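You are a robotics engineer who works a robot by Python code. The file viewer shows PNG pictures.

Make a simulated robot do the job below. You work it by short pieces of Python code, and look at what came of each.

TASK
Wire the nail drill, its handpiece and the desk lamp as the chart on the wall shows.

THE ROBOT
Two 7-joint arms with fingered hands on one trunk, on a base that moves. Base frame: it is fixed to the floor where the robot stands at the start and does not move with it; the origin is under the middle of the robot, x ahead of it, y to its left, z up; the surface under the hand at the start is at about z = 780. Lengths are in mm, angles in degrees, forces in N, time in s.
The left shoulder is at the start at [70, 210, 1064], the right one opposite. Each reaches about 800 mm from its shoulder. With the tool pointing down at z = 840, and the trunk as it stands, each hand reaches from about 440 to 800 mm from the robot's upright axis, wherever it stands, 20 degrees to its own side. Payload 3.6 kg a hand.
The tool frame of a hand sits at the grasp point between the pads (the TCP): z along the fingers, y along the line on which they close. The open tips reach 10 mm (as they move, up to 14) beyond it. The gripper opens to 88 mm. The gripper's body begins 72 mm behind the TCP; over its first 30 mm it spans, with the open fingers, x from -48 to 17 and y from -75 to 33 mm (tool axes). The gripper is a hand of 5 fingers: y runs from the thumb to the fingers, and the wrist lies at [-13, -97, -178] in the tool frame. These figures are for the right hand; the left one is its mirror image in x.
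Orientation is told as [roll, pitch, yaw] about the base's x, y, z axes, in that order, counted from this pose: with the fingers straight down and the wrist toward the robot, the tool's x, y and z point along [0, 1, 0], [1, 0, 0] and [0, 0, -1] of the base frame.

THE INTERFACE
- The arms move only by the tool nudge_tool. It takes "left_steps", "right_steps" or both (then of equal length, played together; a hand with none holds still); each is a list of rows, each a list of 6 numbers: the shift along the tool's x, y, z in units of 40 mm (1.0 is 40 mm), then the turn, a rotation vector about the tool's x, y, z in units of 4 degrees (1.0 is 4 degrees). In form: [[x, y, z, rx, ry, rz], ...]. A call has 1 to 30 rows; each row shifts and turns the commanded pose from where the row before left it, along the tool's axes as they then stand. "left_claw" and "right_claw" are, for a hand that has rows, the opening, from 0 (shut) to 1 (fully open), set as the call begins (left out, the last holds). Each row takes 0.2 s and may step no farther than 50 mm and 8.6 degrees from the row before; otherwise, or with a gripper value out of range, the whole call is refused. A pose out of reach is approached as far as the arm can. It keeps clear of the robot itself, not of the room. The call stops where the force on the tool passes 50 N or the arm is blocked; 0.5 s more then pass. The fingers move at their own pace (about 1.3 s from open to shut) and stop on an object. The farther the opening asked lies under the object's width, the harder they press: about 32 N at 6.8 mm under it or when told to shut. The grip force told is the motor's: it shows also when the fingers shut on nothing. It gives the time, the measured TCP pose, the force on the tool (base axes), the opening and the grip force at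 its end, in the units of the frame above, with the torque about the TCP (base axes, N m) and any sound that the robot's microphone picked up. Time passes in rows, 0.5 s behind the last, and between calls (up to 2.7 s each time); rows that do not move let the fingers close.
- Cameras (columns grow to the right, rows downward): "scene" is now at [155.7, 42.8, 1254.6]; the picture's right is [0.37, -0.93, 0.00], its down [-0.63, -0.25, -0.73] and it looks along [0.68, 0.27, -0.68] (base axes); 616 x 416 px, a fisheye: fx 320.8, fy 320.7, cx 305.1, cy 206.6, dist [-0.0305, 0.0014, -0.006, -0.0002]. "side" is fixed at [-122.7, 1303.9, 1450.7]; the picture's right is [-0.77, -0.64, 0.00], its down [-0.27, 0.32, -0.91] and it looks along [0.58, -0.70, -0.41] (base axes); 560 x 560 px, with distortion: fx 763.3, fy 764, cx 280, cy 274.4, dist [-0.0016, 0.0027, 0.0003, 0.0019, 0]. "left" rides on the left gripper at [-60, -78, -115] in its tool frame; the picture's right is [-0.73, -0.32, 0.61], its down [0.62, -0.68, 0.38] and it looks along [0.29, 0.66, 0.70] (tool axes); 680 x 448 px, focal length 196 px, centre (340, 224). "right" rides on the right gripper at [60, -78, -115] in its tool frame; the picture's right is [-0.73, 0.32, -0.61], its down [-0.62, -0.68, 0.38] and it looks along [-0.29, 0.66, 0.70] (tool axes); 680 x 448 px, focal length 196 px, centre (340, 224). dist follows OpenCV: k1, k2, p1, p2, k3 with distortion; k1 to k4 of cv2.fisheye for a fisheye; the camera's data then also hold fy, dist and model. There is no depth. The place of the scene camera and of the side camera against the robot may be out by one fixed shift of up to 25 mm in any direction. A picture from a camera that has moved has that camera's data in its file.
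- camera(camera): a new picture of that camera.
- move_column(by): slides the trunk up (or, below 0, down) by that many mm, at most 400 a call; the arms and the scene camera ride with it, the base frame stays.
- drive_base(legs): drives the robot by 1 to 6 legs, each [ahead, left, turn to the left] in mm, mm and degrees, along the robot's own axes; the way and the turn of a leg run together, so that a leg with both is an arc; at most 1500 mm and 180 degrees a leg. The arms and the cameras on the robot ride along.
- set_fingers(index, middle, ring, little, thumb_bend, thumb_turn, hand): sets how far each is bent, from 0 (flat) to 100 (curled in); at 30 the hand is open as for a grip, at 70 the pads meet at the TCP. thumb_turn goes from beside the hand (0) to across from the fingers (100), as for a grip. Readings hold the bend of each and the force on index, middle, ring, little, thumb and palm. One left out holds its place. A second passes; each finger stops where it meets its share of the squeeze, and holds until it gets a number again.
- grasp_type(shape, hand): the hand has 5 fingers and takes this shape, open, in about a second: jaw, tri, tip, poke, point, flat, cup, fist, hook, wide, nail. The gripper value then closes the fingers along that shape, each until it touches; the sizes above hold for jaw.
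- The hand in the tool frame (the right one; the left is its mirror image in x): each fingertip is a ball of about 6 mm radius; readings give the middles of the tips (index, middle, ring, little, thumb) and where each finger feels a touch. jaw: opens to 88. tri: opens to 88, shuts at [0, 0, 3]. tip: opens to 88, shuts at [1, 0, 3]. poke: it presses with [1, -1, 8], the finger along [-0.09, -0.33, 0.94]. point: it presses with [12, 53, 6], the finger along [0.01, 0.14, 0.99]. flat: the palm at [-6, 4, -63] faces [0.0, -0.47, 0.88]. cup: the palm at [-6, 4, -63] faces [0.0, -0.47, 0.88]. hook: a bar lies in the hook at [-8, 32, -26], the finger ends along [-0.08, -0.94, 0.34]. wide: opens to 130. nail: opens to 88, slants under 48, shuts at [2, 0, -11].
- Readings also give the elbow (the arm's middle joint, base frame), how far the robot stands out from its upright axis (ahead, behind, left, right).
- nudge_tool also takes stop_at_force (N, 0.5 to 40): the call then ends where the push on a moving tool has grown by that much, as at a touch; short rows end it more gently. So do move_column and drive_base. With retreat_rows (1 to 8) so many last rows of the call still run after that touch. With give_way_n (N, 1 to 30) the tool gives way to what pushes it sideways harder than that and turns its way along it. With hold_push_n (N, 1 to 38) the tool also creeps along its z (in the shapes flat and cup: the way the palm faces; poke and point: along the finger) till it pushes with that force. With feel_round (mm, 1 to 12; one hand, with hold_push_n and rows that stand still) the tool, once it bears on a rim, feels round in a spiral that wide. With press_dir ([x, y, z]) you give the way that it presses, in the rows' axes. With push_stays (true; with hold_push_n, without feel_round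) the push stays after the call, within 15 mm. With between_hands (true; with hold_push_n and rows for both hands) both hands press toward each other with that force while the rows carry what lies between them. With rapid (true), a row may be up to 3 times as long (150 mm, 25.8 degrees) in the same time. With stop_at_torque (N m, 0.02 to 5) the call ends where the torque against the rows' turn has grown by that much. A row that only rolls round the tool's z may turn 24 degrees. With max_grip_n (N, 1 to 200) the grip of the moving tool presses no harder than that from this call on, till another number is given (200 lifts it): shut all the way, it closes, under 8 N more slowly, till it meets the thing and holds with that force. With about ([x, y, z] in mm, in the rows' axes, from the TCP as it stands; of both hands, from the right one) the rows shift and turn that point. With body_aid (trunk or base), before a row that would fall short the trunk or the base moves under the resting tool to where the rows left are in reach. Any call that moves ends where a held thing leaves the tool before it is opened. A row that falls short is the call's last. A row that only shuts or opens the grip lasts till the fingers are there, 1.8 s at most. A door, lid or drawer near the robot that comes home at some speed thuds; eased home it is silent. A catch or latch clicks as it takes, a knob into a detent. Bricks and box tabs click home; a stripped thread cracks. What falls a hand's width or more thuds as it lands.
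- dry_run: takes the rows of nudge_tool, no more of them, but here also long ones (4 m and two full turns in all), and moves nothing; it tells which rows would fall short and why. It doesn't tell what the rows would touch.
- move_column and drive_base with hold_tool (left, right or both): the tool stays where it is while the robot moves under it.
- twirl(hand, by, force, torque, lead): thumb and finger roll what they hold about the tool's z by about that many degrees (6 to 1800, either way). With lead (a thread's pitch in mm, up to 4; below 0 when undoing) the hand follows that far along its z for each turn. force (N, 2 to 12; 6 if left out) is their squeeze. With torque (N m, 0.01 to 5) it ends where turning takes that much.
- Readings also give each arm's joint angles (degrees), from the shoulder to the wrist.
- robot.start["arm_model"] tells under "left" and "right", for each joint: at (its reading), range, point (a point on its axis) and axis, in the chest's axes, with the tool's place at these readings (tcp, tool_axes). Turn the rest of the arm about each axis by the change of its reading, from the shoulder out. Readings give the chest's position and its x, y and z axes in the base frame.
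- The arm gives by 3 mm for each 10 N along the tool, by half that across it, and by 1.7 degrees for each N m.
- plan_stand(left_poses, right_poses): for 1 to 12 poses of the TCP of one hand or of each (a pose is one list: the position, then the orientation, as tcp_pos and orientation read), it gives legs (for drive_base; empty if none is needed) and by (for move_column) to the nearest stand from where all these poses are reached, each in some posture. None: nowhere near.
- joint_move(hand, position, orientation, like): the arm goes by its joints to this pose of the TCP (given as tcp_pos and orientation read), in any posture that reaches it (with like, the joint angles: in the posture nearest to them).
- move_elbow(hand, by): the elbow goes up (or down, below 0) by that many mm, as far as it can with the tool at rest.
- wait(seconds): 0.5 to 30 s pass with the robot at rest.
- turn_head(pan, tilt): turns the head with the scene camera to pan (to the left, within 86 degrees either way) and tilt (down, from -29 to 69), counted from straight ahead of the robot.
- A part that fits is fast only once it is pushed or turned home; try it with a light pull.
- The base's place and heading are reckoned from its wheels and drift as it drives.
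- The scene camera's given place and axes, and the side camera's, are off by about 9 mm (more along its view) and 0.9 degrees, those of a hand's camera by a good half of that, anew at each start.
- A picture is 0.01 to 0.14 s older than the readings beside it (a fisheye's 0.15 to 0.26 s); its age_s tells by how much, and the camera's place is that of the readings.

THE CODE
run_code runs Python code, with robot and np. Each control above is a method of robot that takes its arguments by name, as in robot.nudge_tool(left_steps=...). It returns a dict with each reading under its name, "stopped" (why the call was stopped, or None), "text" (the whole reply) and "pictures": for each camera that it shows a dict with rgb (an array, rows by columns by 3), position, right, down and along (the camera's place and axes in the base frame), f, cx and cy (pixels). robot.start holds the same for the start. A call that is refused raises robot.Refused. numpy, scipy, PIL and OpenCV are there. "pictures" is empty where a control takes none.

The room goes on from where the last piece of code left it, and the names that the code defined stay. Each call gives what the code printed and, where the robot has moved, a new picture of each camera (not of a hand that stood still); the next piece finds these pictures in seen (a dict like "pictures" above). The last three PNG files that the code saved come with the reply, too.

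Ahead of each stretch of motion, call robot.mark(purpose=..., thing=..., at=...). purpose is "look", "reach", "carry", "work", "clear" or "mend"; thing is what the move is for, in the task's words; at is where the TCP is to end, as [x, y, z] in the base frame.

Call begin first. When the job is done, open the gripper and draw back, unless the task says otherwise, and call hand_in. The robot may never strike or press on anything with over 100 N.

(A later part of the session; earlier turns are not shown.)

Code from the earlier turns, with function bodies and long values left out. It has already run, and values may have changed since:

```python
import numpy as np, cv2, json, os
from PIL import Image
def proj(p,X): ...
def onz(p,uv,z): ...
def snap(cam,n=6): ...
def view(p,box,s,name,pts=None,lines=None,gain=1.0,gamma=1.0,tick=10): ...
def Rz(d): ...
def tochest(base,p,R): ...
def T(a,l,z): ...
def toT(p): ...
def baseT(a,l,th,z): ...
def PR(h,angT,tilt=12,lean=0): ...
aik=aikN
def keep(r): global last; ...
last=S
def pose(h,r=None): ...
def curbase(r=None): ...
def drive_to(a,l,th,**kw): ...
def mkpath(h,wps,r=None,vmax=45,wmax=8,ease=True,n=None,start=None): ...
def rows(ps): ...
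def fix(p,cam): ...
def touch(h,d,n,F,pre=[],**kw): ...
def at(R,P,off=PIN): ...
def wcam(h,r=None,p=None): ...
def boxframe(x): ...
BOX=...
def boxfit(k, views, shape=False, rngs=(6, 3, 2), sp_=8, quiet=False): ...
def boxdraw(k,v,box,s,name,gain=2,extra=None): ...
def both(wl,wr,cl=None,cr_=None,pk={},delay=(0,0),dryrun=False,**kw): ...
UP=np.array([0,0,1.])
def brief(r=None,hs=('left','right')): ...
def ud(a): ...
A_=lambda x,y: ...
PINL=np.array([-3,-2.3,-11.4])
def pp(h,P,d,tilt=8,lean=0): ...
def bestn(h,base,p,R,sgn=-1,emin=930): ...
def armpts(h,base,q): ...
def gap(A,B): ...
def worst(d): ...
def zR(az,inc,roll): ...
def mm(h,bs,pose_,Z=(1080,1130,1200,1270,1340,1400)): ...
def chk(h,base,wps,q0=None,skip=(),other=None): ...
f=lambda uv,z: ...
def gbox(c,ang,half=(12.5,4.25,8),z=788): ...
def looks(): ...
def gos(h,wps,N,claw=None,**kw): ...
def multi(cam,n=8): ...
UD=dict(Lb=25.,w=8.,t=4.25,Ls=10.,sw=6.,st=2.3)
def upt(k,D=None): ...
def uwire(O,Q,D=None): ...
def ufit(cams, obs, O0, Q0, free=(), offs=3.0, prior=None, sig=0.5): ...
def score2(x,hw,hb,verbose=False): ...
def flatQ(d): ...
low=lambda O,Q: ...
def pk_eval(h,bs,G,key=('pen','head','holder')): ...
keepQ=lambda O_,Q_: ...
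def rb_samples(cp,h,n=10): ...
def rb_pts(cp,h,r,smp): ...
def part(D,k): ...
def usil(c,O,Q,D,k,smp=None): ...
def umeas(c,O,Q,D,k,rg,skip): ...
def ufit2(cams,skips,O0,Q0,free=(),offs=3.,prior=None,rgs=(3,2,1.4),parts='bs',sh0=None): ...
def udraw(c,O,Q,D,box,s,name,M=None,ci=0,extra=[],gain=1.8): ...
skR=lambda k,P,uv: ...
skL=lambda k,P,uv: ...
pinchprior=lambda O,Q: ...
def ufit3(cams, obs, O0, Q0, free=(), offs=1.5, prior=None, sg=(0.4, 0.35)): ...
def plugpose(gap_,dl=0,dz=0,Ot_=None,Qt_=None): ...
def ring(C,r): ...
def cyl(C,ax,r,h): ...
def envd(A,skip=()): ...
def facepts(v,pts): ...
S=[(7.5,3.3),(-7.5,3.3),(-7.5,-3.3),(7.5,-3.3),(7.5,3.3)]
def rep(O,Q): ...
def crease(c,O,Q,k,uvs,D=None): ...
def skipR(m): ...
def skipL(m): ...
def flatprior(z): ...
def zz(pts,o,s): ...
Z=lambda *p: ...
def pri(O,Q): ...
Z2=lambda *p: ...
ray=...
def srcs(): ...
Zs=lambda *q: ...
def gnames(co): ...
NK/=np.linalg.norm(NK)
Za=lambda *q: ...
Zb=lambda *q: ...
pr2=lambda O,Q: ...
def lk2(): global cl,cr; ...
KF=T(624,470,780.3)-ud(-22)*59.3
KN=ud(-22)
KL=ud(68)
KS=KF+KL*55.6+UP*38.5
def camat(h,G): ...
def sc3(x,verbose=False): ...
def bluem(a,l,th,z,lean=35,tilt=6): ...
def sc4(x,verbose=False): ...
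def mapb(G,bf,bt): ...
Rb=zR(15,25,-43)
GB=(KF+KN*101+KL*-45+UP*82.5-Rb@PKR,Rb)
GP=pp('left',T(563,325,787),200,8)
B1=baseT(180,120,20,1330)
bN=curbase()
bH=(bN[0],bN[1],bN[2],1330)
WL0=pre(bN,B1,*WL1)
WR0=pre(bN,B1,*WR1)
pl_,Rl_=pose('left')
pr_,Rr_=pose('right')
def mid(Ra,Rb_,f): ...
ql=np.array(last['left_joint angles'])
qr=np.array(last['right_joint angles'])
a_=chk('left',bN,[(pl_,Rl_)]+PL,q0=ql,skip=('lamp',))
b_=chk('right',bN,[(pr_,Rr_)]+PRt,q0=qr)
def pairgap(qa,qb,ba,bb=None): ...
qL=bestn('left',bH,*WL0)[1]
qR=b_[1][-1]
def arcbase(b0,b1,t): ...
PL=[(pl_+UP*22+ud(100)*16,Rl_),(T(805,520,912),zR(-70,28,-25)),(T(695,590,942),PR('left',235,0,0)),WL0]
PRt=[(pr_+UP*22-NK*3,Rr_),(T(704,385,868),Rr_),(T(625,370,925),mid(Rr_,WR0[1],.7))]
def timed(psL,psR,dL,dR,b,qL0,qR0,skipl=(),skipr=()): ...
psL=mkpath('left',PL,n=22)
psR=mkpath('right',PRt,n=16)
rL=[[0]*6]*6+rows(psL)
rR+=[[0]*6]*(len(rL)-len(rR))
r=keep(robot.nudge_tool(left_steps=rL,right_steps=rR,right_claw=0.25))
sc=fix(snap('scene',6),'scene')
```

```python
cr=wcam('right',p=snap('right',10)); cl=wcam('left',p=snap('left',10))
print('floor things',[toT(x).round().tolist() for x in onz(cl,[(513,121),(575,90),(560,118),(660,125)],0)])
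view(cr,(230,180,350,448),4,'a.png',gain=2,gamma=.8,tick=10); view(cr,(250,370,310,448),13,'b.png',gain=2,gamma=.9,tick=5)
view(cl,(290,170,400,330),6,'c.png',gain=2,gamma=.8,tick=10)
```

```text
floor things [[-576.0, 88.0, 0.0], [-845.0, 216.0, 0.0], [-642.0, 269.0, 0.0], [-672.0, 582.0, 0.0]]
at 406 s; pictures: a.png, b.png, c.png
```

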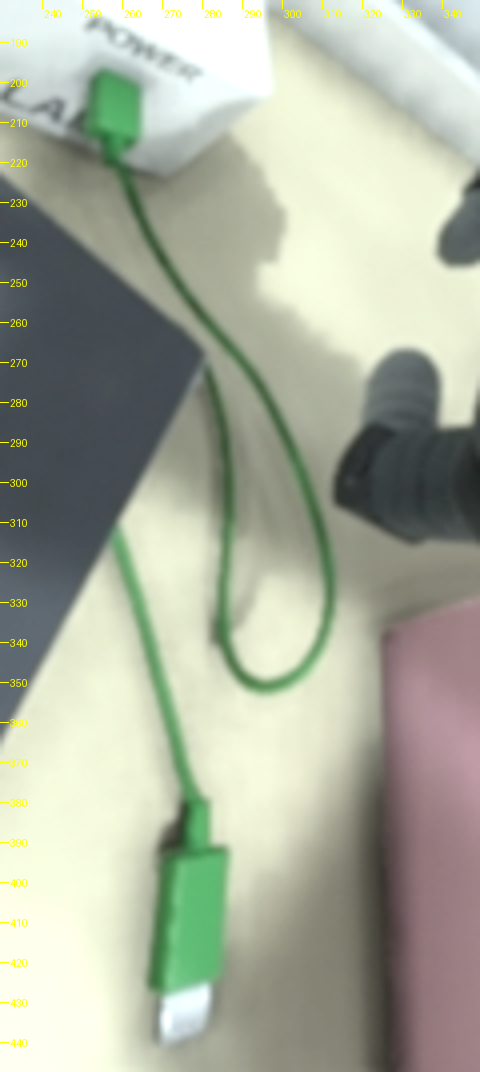

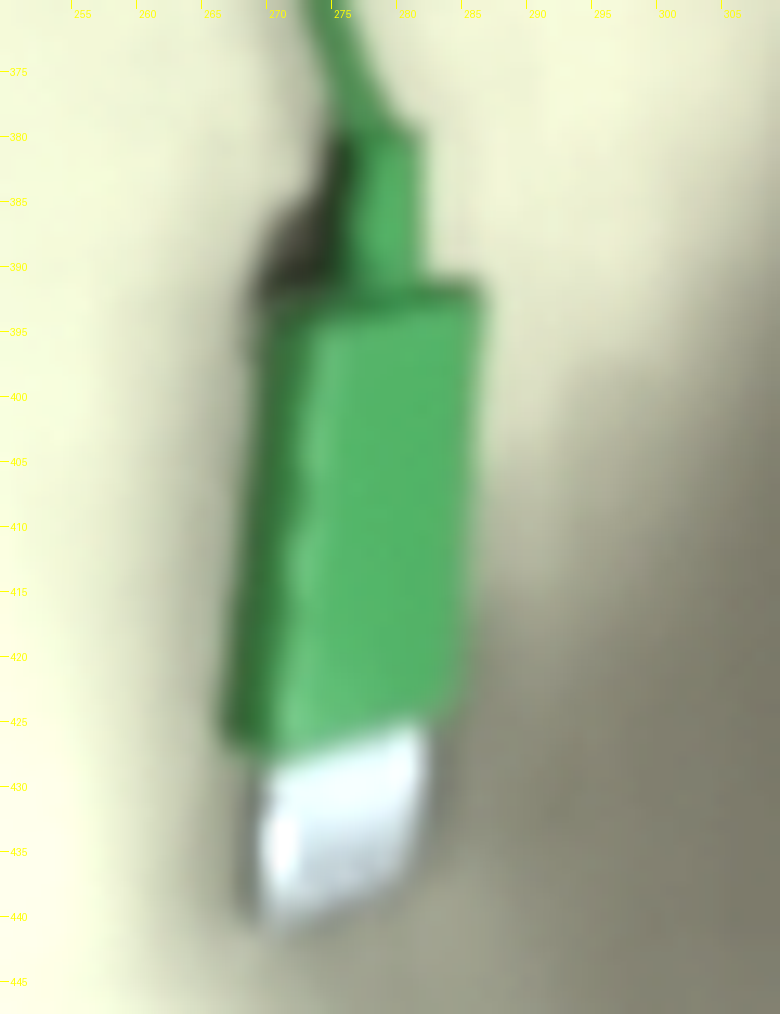

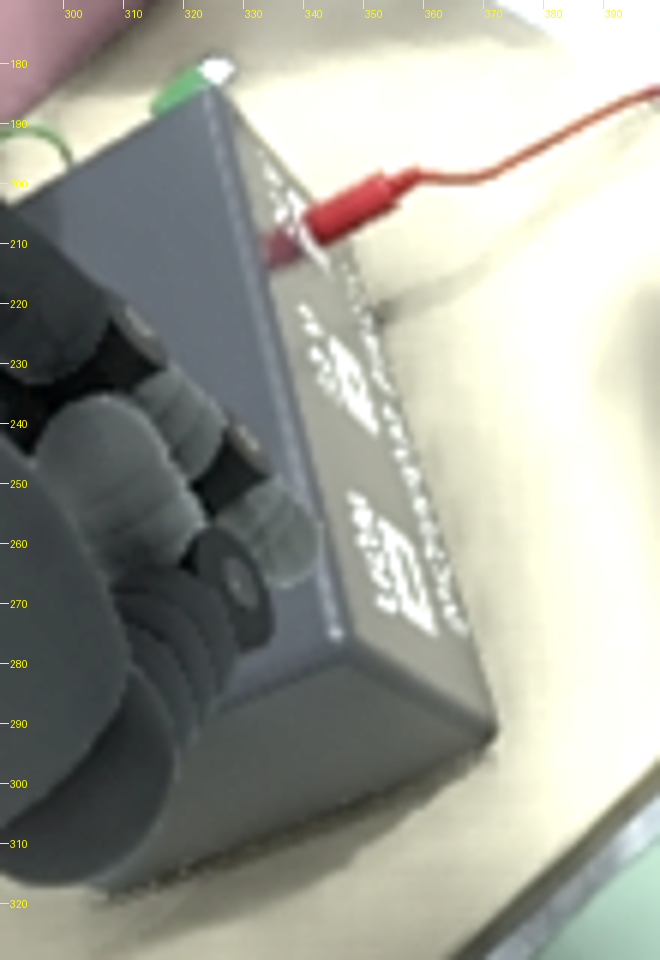

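```python
rr_,ff_=onz(cr,[(280.2,392.6),(277.6,426.2)],789.2); d_=toT(ff_-rr_); print(toT(rr_).round(1),toT(ff_).round(1),np.degrees(np.arctan2(d_[1],d_[0]))%360,np.linalg.norm(d_))
GL=(rr_,np.degrees(np.arctan2(d_[1],d_[0]))%360)
vKr=dict(c=cr,x=np.r_[KF,-22,0,0]); boxfit('K',[vKr],rngs=(10,6,3,2)); boxdraw('K',vKr,(0,100,320,448),2.5,'a.png',gain=1.6)
robot.mark(purpose='reach',thing='free green USB plug',at=GP[0].round().tolist())
r=keep(robot.move_column(by=1330-last['chest position'][2],hold_tool='left')); brief(r)
```

```text
[554.6 311.7 789.2] [530.2 312.5 789.2] 178.29629899153548 24.353299865695586
 view 0 n 46 [571.83 494.49 776.88] [-22.18   0.56   0.02] sd [0.19 0.21 0.31 0.13]
t 409.1 stopped: None base [-114.5, 759.1, -6.5] chest [-110.0, 755.8, 1328.7]
left T [586.  592.  933.1] ori [-8.4, 0.4, -81.5] F [-0.2, 0.7, -0.8] M [-0.01, -0.03, 0.0] open 0.0 grip 0.0 
    q [66.2, 40.9, -98.9, 98.1, 91.1, -36.4, -24.4] ff [0.1, 0.0, 0.1, 0.0, 0.0, 0.0]
right T [ 625.3  368.9 1117.8] ori [-8.0, -17.5, 2.3] F [-0.5, -0.7, -0.4] M [0.0, 0.0, 0.05] open 21.7 grip 0.0 
    q [108.9, 34.8, -126.1, 115.0, 30.7, -60.8, 97.2] ff [0.0, 0.1, 0.0, 0.0, 0.1, 0.1]
at 409 s; pictures: scene, right, side, a.png
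```

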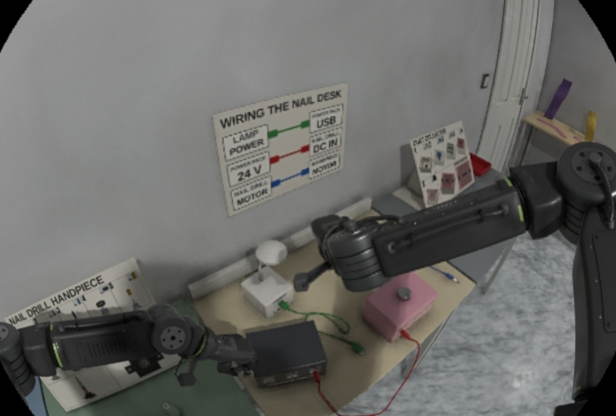

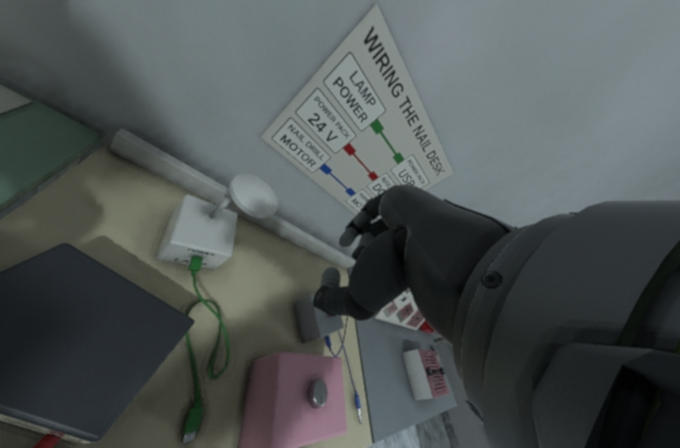

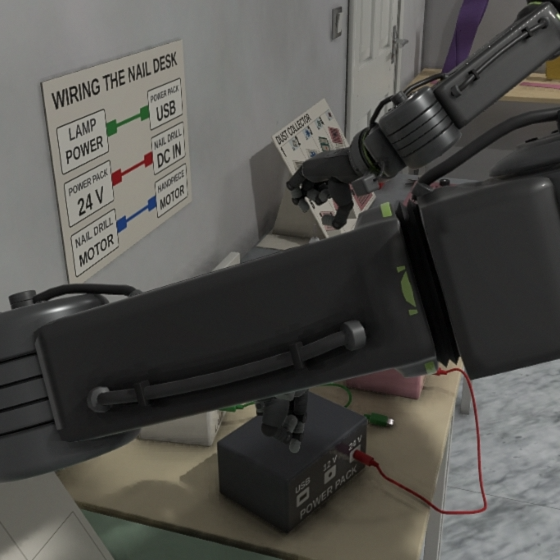

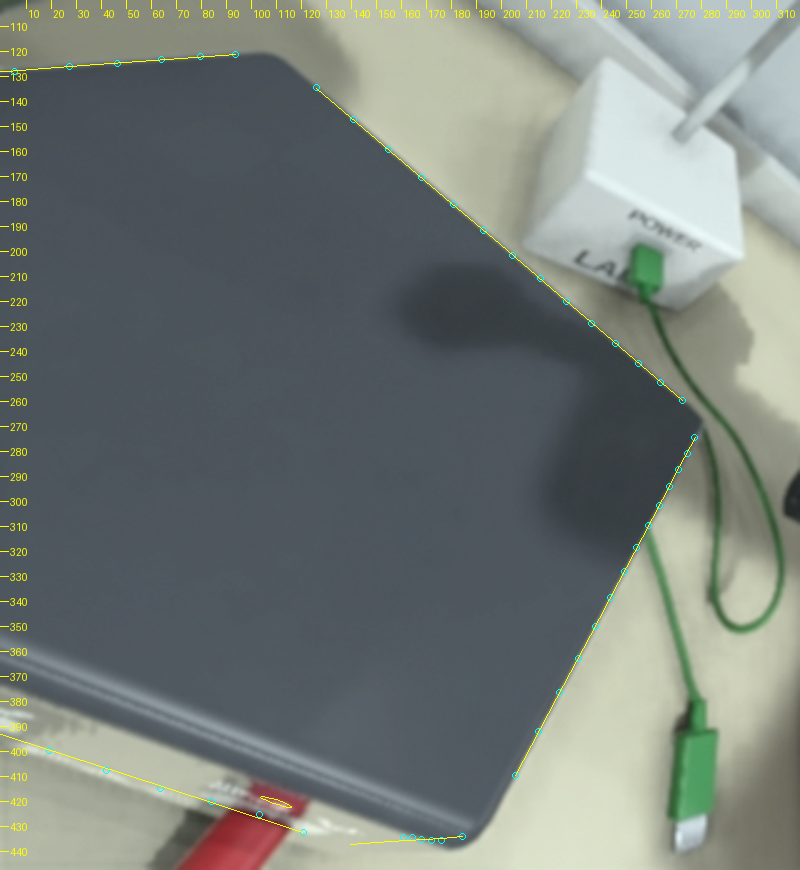

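```python
ss=fix(snap('side',16),'side'); vKs=dict(c=ss,x=np.r_[KF,-22,0,0],skip=lambda m:m[1][1]<425 or (m[1][0]>350 and 445<m[1][1]<470)); boxfit('K',[vKs],rngs=(8,5,3,2))
def kface(v,pts,i=1):
    O_,Q_=boxframe(v['x']); B_=BOX['K']; return proj(v['c'],[O_+Q_@[-B_['pr']-.2,y+i*B_['sp'],B_['sz']+z] for y,z in pts])
boxdraw('K',vKs,(270,430,380,540),9,'a.png',gain=1.5,extra=[kface(vKs,S)])
view(ss,(285,465,345,515),17,'b.png',gain=1.5,tick=5)
for ti in(2,6,10):
  for st in((180,120,20),(180,120,14)):
    G=pp('left',GL[0]*[1,1,0]-ud(GL[1])*5+UP*787,GL[1],ti); b=baseT(*st,1330); r_=bestn('left',b,*G); print(ti,st,round(r_[0]),r_[1].round(),{k:round(v) for k,v in envd(armpts('left',b,r_[1])).items() if v<40})
```

```text
view 0 n 53 [573.08 489.58 772.91] [-22.09  -0.03  -0.09] sd [1.43 1.43 2.03 0.37]
2 (180, 120, 20) 27 [ 46.  17. -87.  52. 105. -54. -95.] {'pink': 37, 'pack': 7, 'desk': -2}
2 (180, 120, 14) 35 [ 51.  26. -99.  60. 117. -45. -94.] {'pink': 37, 'pack': 7, 'desk': -2}
6 (180, 120, 20) 21 [ 47.  14. -87.  46. 107. -58. -95.] {'pink': 37, 'pack': 4, 'desk': -2}
6 (180, 120, 14) 31 [ 51.  24. -99.  56. 119. -49. -94.] {'pink': 37, 'pack': 4, 'desk': -2}
10 (180, 120, 20) 14 [ 44.  10. -77.  39.  99. -66. -95.] {'pink': 37, 'pack': 1, 'desk': -2}
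10 (180, 120, 14) 25 [ 51.  21. -99.  50. 121. -54. -94.] {'pink': 37, 'pack': 1, 'desk': -2}
at 409 s; pictures: a.png, b.png
```

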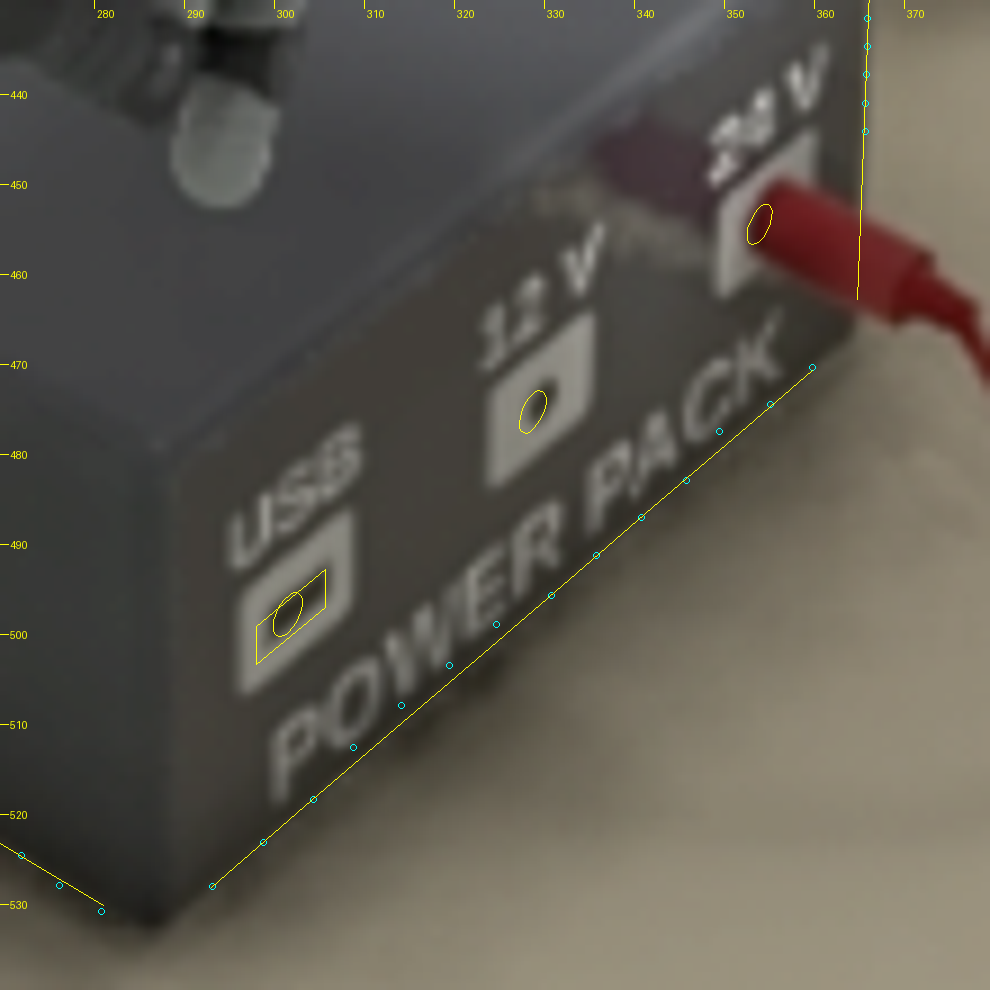

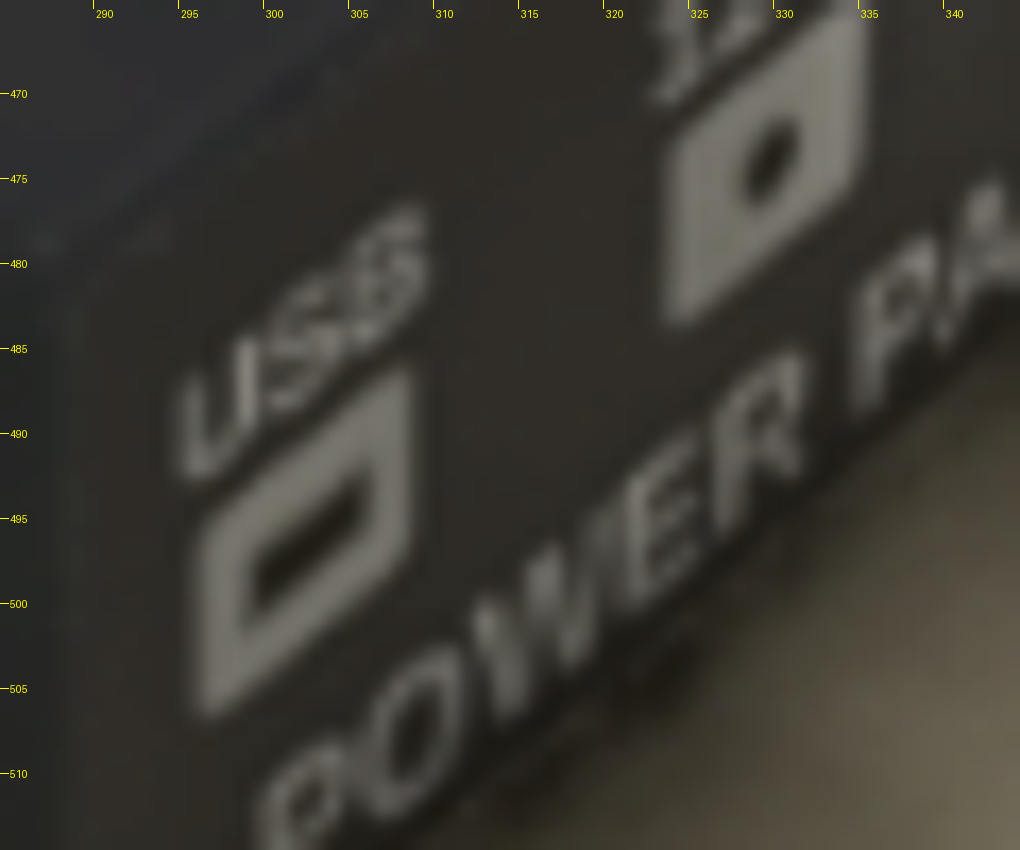

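```python
GP=pp('left',GL[0]*[1,1,0]-ud(GL[1])*5+UP*787,GL[1],3)
for st in((180,120,20),(185,130,15),(190,150,15),(185,100,14),(190,140,10)):
    o_=[]
    for z_ in (1330,1360):
        b=baseT(*st,z_); r_=bestn('left',b,*pp('left',KS-KN*36+UP*3,-22,2)); o_.append((round(bestn('left',b,*GP)[0]),round(r_[0]),int(r_[1][2]),round(bestn('right',b,*GB)[0])))
    print(st,o_,bluem(*st,1395,38)); sc4(np.r_[st,1395,26,35,-35,40,78,38],True)
```

```text
(180, 120, 20) [(26, 22, -125, 26), (12, 24, -1, 23)] (44, 21, 24)
[ 180  120   20 1395   26   35  -35   40   78   38] mR 23 21 mL 49 gap 46 ('knob', 30) low 17 cam -51 223 95 elev 23 [[365.0, 206.0], [371.0, 155.0]] [  43.   35. -120.  102.   22.  -58. -142.] [ 34.  26. -89.  82. -70.  27.  46.]
(185, 130, 15) [(35, 20, 11, 22), (24, 23, 7, 19)] (42, 22, 24)
[ 185  130   15 1395   26   35  -35   40   78   38] mR 24 21 mL 53 gap 46 ('knob', 30) low 17 cam -51 223 95 elev 23 [[365.0, 206.0], [371.0, 155.0]] [  44.   33. -121.  102.   23.  -57. -145.] [ 35.  30. -92.  87. -67.  20.  47.]
(190, 150, 15) [(38, 19, 8, 26), (27, 23, 4, 23)] (40, 22, 24)
[ 190  150   15 1395   26   35  -35   40   78   38] mR 24 21 mL 51 gap 46 ('knob', 30) low 17 cam -51 223 95 elev 23 [[365.0, 206.0], [371.0, 155.0]] [  41.   37. -119.  103.   20.  -57. -148.] [ 33.  28. -91.  87. -76.  20.  54.]
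(185, 100, 14) [(35, 22, -119, -99), (24, 26, 9, -99)] (44, 21, 23)
[ 185  100   14 1395   26   35  -35   40   78   38] mR 22 20 mL 56 gap 46 ('knob', 30) low 17 cam -51 223 95 elev 23 [[365.0, 206.0], [371.0, 155.0]] [  45.   27. -120.   99.   26.  -59. -146.] [ 31.  35. -85.  88. -67.  25.  43.]
(190, 140, 10) [(43, 19, 16, 18), (33, 23, 13, -99)] (39, 22, 22)
[ 190  140   10 1395   26   35  -35   40   78   38] mR 23 21 mL 53 gap 46 ('knob', 30) low 17 cam -51 223 95 elev 23 [[365.0, 206.0], [371.0, 155.0]] [  46.   31. -123.  101.   24.  -57. -149.] [ 20.  33. -73.  91. -87.  27.  57.]
at 409 s; pictures: none, as the robot has not moved
```

```python
r=drive_to(185,135,17); brief(r); print(r['stands out'])
r=keep(robot.turn_head(pan=5,tilt=62))
sc=fix(snap('scene',6),'scene'); Image.fromarray(sc['rgb']).resize((1232,832)).save('a.png')
```

```text
t 413.2 stopped: None base [123.4, 181.3, 39.3] chest [129.6, 186.0, 1329.5]
left T [581.9 311.5 932.2] ori [-8.4, 0.4, -35.8] F [0.1, -0.6, -0.9] M [0.0, -0.01, -0.03] open 0.0 grip 0.0 
    q [66.2, 41.0, -98.9, 98.2, 91.0, -36.4, -24.3] ff [0.0, 0.1, 0.1, 0.0, 0.0, 0.0]
right T [ 768.6  183.  1118.1] ori [-8.0, -17.5, 48.1] F [-0.6, 0.2, 0.1] M [0.03, 0.03, 0.03] open 21.7 grip 0.0 
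    q [109.0, 34.8, -126.1, 115.0, 30.8, -60.9, 97.2] ff [0.0, 0.0, 0.0, 0.1, 0.1, 0.0]
[613.0, 267.0, 459.0, 440.0]
at 414 s; pictures: scene, right, left, side, a.png
```

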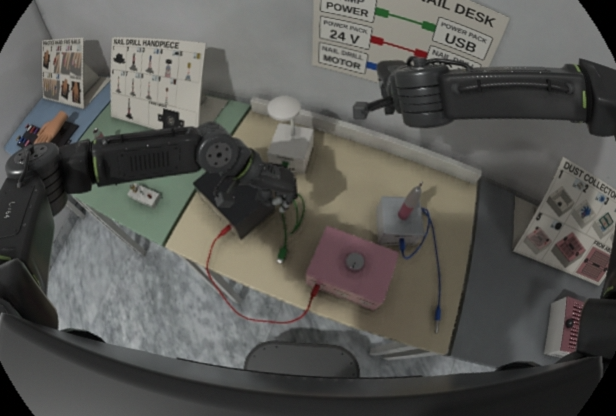

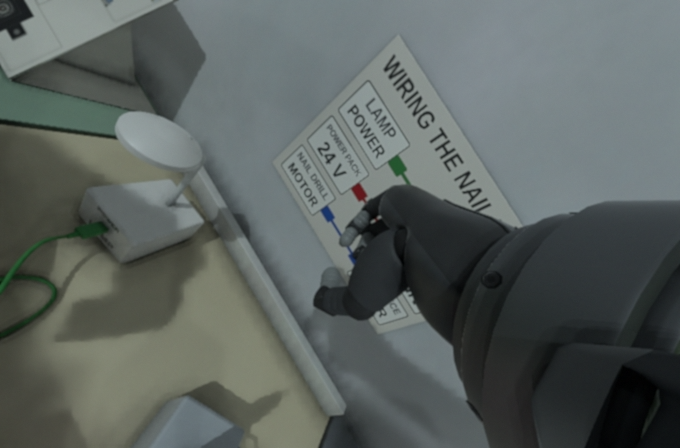

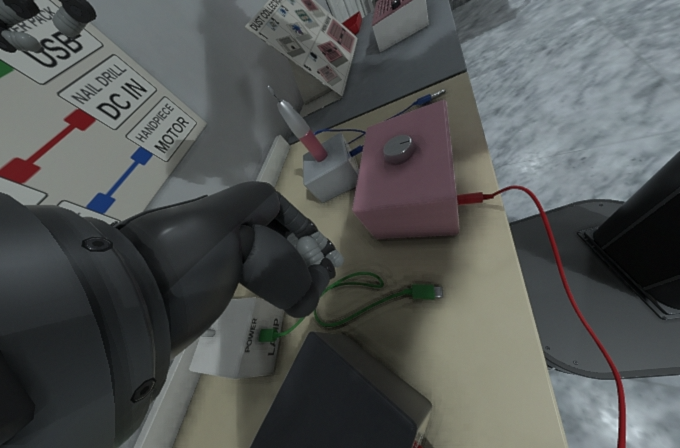

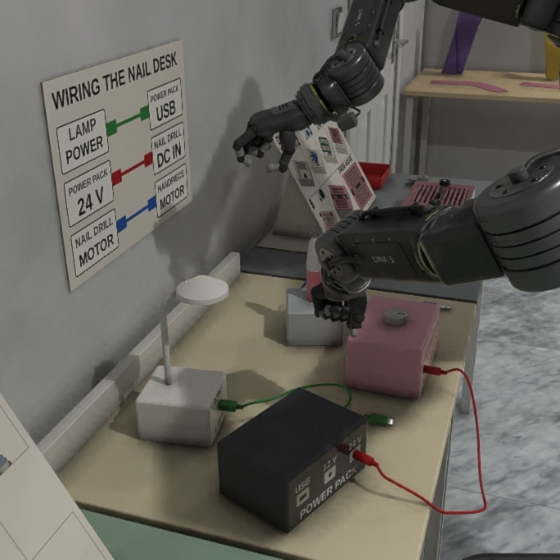

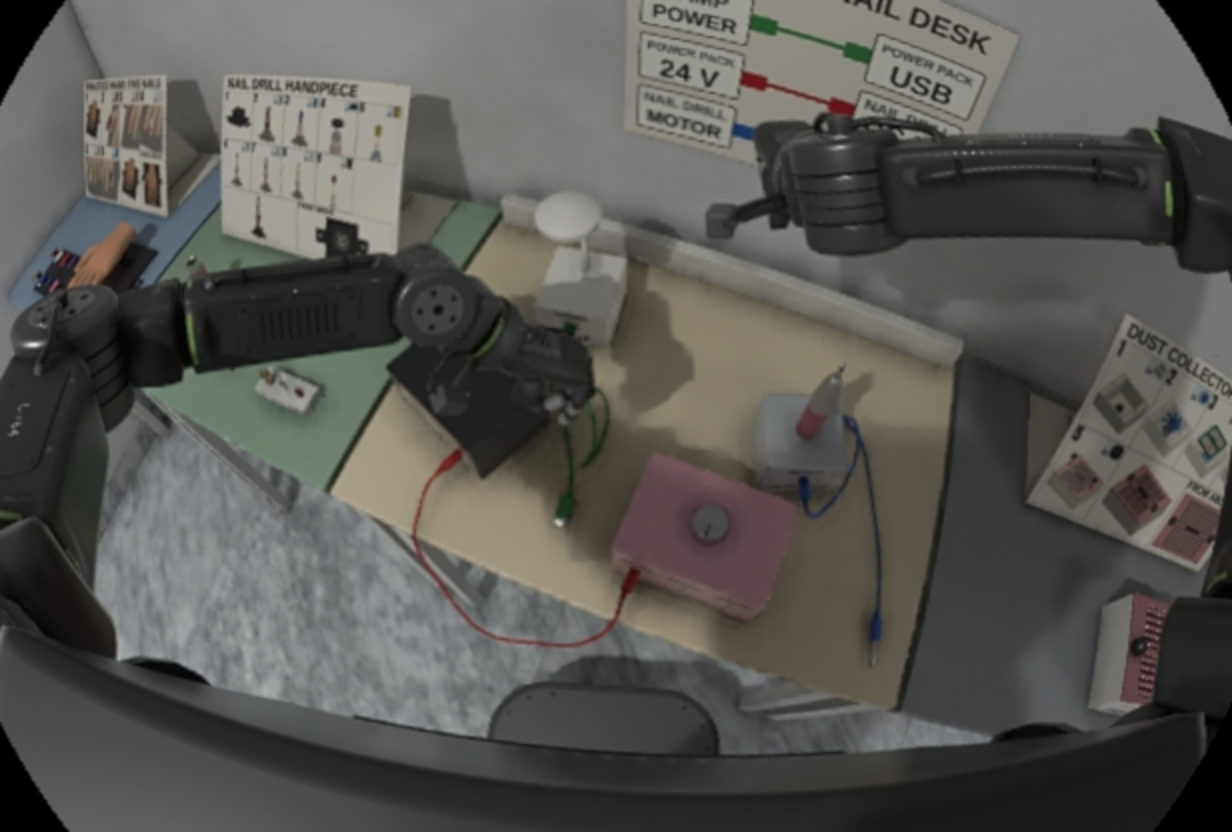

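```python
cl=wcam('left',p=snap('left',12))
view(cl,(390,268,460,314),15,'a.png',gain=2,gamma=.9,tick=5)
vKl=dict(c=cl,x=np.r_[KF,-22,0,0]); boxfit('K',[vKl],rngs=(14,8,4,2)); boxdraw('K',vKl,(230,240,480,448),4,'b.png',gain=1.6)
```

```text
view 0 n 38 [579.55 483.05 762.13] [-28.3   -9.68  -0.09] sd [0.83 0.55 1.23 0.73]
at 414 s; pictures: a.png, b.png
```

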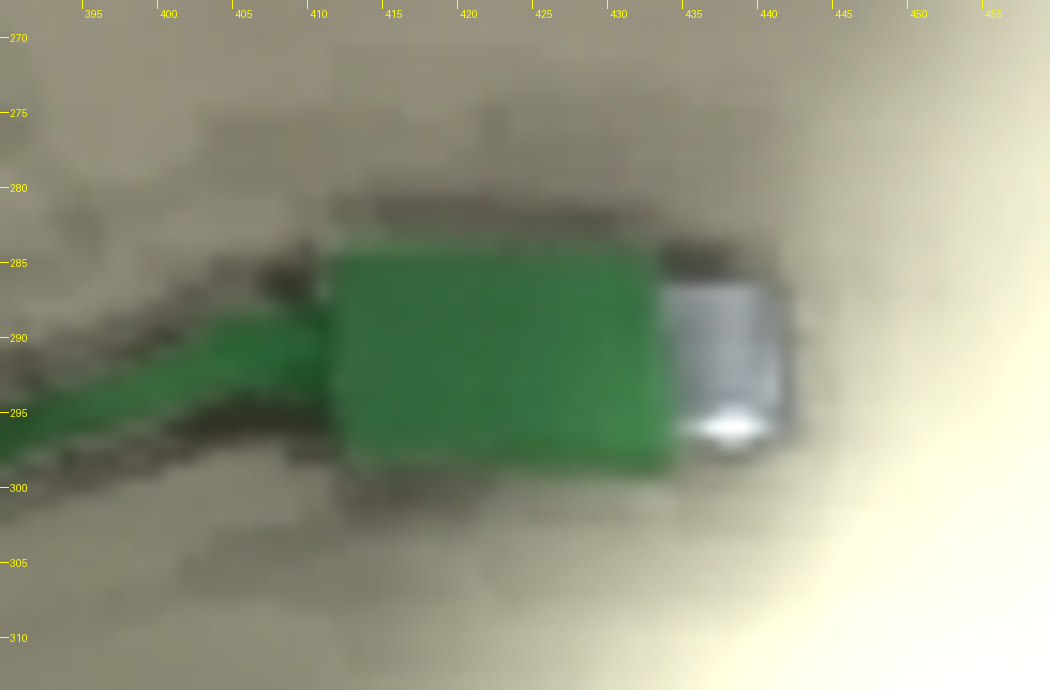

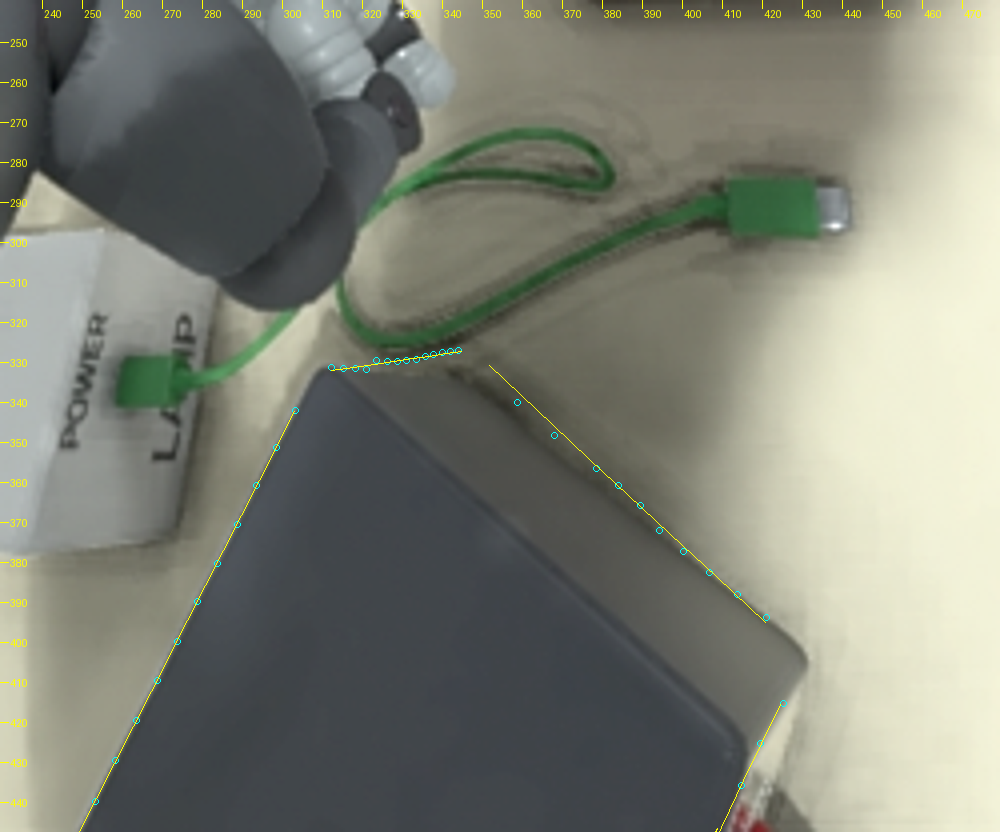

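```python
print([toT(x).round(1).tolist() for x in onz(cl,[(311,330.5),(416,426)],863)], toT(KF+KN*118.6-KL*84.6).round(1),toT(KF-KL*84.6).round(1))
rr_,ff_=onz(cl,[(411.6,290.0),(433.8,290.4)],789.2); d_=toT(ff_-rr_); GL=(rr_,np.degrees(np.arctan2(d_[1],d_[0]))%360); print(toT(rr_).round(1),toT(ff_).round(1),GL[1],np.linalg.norm(d_))
GP=pp('left',GL[0]*[1,1,0]-ud(GL[1])*5+UP*787,GL[1],3); H_=(GP[0]+UP*26,GP[1])
bN=curbase(); pl_,Rl_=pose('left'); pr_,Rr_=pose('right')
PL=[(GP[0]+UP*85,mid(Rl_,GP[1],.85)),H_]
a_=chk('left',bN,[(pl_,Rl_)]+PL+[GP],q0=np.array(last['left_joint angles']))
WR1=(T(690,250,985),Rb)
b_=chk('right',bN,[(pr_,Rr_),WR1],q0=np.array(last['right_joint angles']))
timed(mkpath('left',PL+[GP],n=12),mkpath('right',[WR1],n=12),0,0,bN,last['left_joint angles'],last['right_joint angles'])
c_=camat('right',WR1); print(toT(c_['position']).round(),proj(c_,[rr_,T(560,330,900),T(560,450,930)]).round())
```

```text
[[642.8, 364.8, 863.0], [537.4, 408.4, 863.0]] [647.3 369.3 780.3] [537.3 413.8 780.3]
[554.7 301.3 789.2] [529.  300.3 789.2] 182.27648891188124 25.67936655624141
margin 36 end q [ 49  22 -97  61 112 -44 -87] {'pink': (27, 1.0), 'pack': (12, 1.0), 'desk': (-2, 1.0)}
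margin 21 end q [  80   31 -119  109   -1  -51   82] {}
13 [163, 157, 147, 136, 129, 123, 121, 124, 127, 131, 127, 121, 118] {'Lpink': (27, 12), 'Lpack': (12, 12), 'Ldesk': (-2, 12)} [ 36.  21. -71.  61.  88. -57. -85.] [  88.   27. -129.  109.   -3.  -51.   93.]
[ 557.  205. 1053.] [[-18. 249.]
 [ 74. 141.]
 [153.  24.]]
at 414 s; pictures: none, as the robot has not moved
```

```python
robot.mark(purpose='reach',thing='free green USB plug',at=GP[0].round().tolist())
r=keep(robot.grasp_type(shape='nail',hand='left'))
r=gos('left',PL,11,claw=0.26,max_grip_n=5); print(r['left_fingertips'])
cl=wcam('left',p=snap('left',12)); view(cl,(310,215,430,315),9,'a.png',gain=2.2,gamma=.85,tick=5)
```

```text
t 418.2 stopped: None base [123.4, 181.3, 39.3] chest [128.8, 186.2, 1329.6]
left T [561.8 298.6 802.9] ori [-3.2, 0.0, -65.8] F [-0.2, 0.3, -0.1] M [0.01, 0.02, 0.05] open 23.2 grip 0.1 
    q [50.6, 26.5, -94.7, 69.9, 105.5, -45.2, -79.3] ff [0.1, 0.0, 0.1, 0.0, 0.0, 0.0]
[[-2.0, 17.1, -10.3], [7.9, -2.4, -38.9], [21.0, -5.9, -46.5], [32.1, -7.0, -52.3], [-3.0, -18.5, -10.8]]
at 418 s; pictures: scene, left, side, a.png
```

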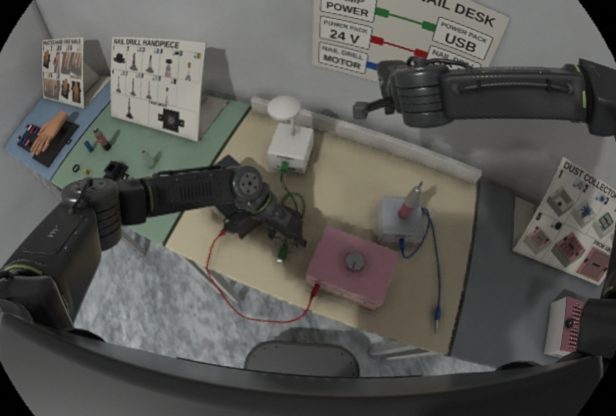

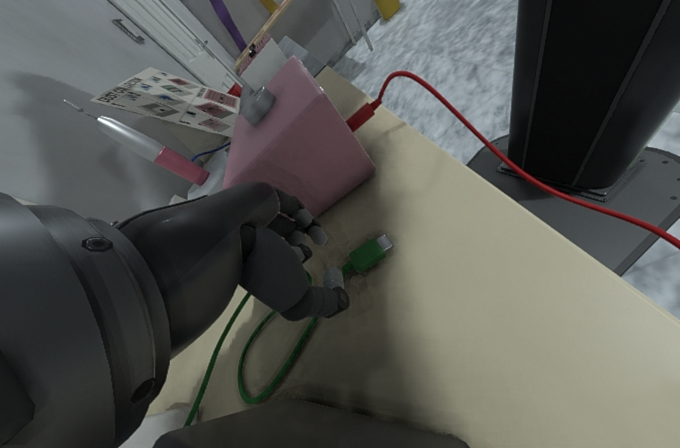

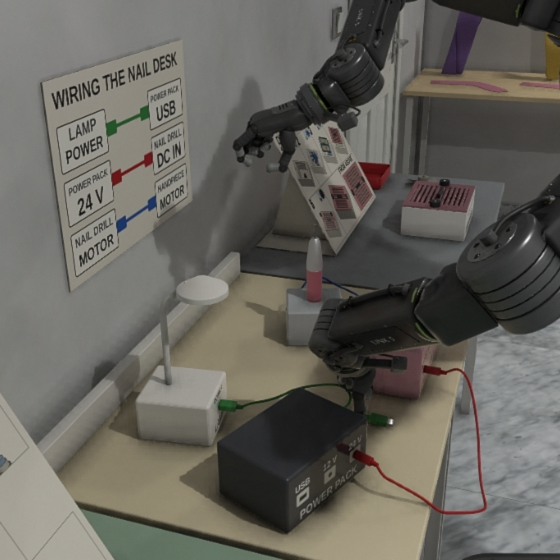

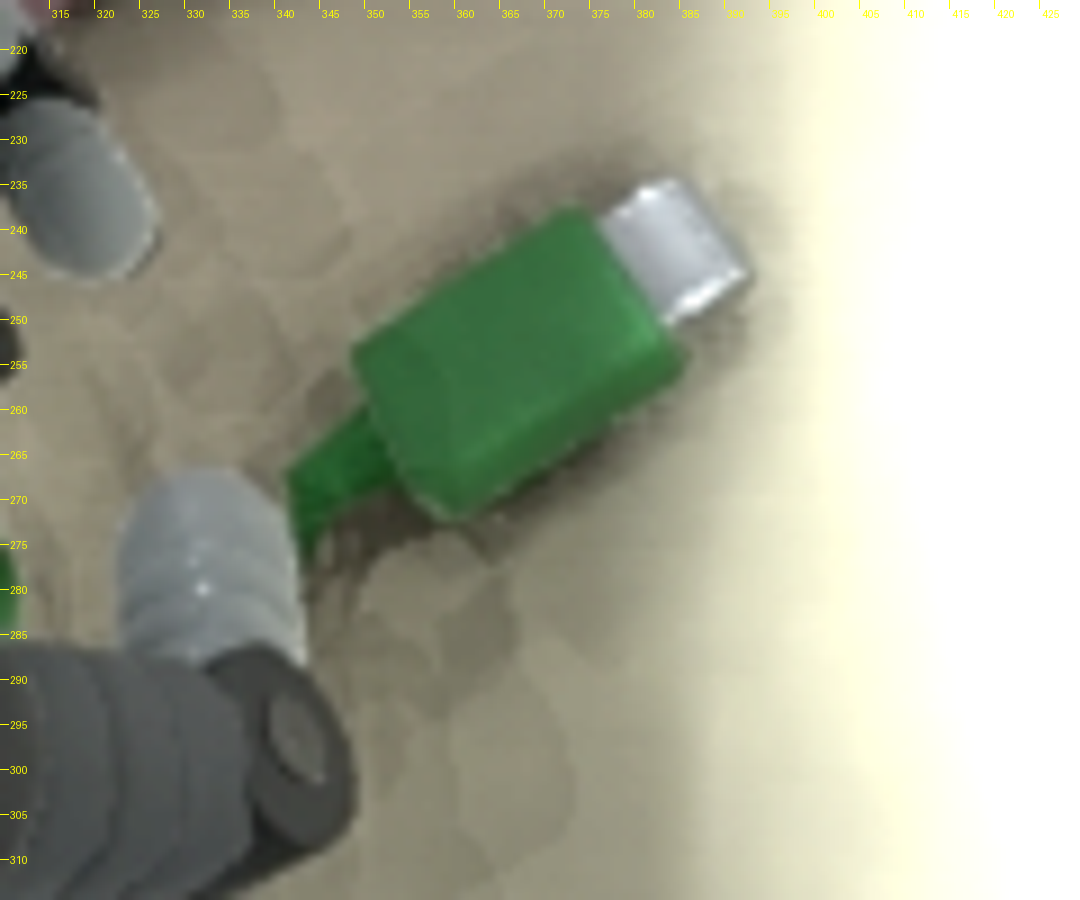

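```python
Zc=lambda *q:zz(q,(310,215),9)
oc=[(0,'b',(0,1,1),Zc((380,330),(545,215))),(0,'b',(0,-1,-1),Zc((490,497),(665,388))),(0,'b',(1,1,1),Zc((605,228),(655,312))),(0,'b',(1,-1,1),Zc((360,378),(402,465))),(0,'s',(0,1,1),Zc((612,212),(645,186))),(0,'s',(0,-1,-1),Zc((690,322),(735,293))),(0,'s',(1,1,1),Zc((692,187),(745,258)))]
for sz_ in (0.3,5):
    Og,Qg,_,_=ufit3([cl],oc,ff_-UP*4.4,flatQ(GL[1]),prior=lambda O,Q:[(O[2]-784.8)/sz_,Q[2,0]/0.01,Q[2,1]/0.01]); print(toT(Og-Qg[:,0]*UD['Lb']).round(1))
    if sz_==0.3: Og0,Qg0=Og,Qg
udraw(cl,Og0,Qg0,UD,(310,215,430,315),9,'a.png')
p,R=pose('left')
for uv_,nm in (((319.5,237.8),'index'),((332.3,276),'thumb')):
    c0=R.T@(cl['position']-p); d_=R.T@ray(cl,uv_)[0]; print(nm,[(c0+d_*(z_-c0[2])/d_[2]).round(1) for z_ in(-10.3,-11.3)])
print(PINL)
```

```text
front T [529.2 298.9 784.9] dir -178.0 pitch -0.5 roll -0.1 {} shift [] sd [0.3 0.3 0.3] sd roll,pitch,yaw [0.6 0.9 1. ]
   res [[-1.2, -0.6], [0.2, 2.2], [2.1, 2.0], [-3.6, -2.9], [1.7, 1.1], [-1.2, -0.8], [-0.7, 0.6]]
[554.  299.8 785.1]
front T [528.5 301.3 788.8] dir -178.4 pitch -0.3 roll -0.1 {} shift [] sd [0.7 0.7 1.4] sd roll,pitch,yaw [0.6 0.7 1.1]
   res [[-0.3, 0.0], [-0.4, 1.3], [2.3, 2.5], [-1.5, -0.4], [2.1, 1.4], [-2.0, -1.8], [-1.5, 0.1]]
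[553.3 301.9 788.9]
index [array([  0.5,  19. , -10.3]), array([ -0.1,  18. , -11.3])]
thumb [array([  1. , -16.8, -10.3]), array([  0.4, -17.4, -11.3])]
[ -3.   -2.3 -11.4]
at 418 s; pictures: a.png
```

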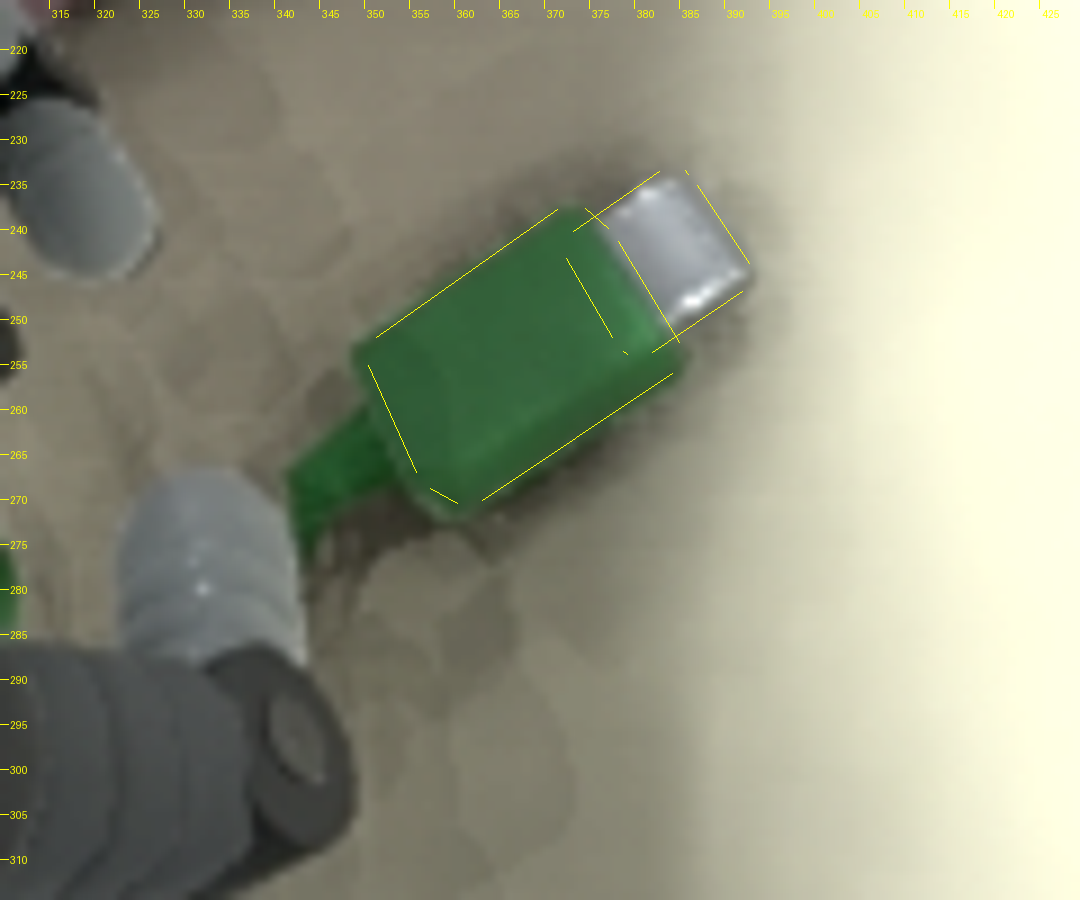

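```python
BL=np.array([0.3,-0.2,-10.8]); Rg=PR('left',182,3,0); GP=at(Rg,T(553.8,300.4,786.5)-ud(182)*4.6,BL); print(toT(GP[0]).round(1))
r=gos('left',[(GP[0]+UP*14,Rg),(GP[0]+UP*3.5,Rg)],5)
r=touch('left',np.r_[(GP[0]-pose('left')[0])[:2],-6],6,2.2)
cl=wcam('left',p=snap('left',12)); view(cl,(305,205,405,295),11,'a.png',gain=2.2,gamma=.85,tick=5)
p,R=pose('left'); udraw(cl,Og0,Qg0,UD,(305,205,405,295),11,'b.png')
```

```text
[557.5 300.3 775.7]
t 419.5 stopped: None base [123.4, 181.3, 39.3] chest [128.7, 186.1, 1329.6]
left T [558.4 300.5 779.7] ori [-2.8, 0.2, -66.3] F [0.5, -0.2, -0.2] M [-0.03, -0.01, 0.01] open 23.2 grip 0.0 
    q [47.7, 24.4, -93.5, 64.7, 106.1, -45.0, -84.1] ff [0.1, 0.0, 0.0, 0.1, 0.0, 0.0]
t 421.3 stopped: stopped in row 6 (left hand): the force on the tool changed by as much as was asked; the commanded pose now lies on the row's line, as far along as the tool got base [123.4, 181.3, 39.3] chest [128.7, 186.2, 1329.6]
left T [558.8 300.8 776.6] ori [-2.8, 0.2, -66.3] F [-0.2, 0.2, 1.9] M [-0.01, 0.0, -0.01] open 22.6 grip 0.0 
    q [47.2, 24.0, -93.2, 63.8, 106.1, -45.0, -84.8] ff [1.2, 0.0, 0.0, 0.0, 0.0, 0.0]
at 421 s; pictures: scene, left, side, a.png, b.png
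```

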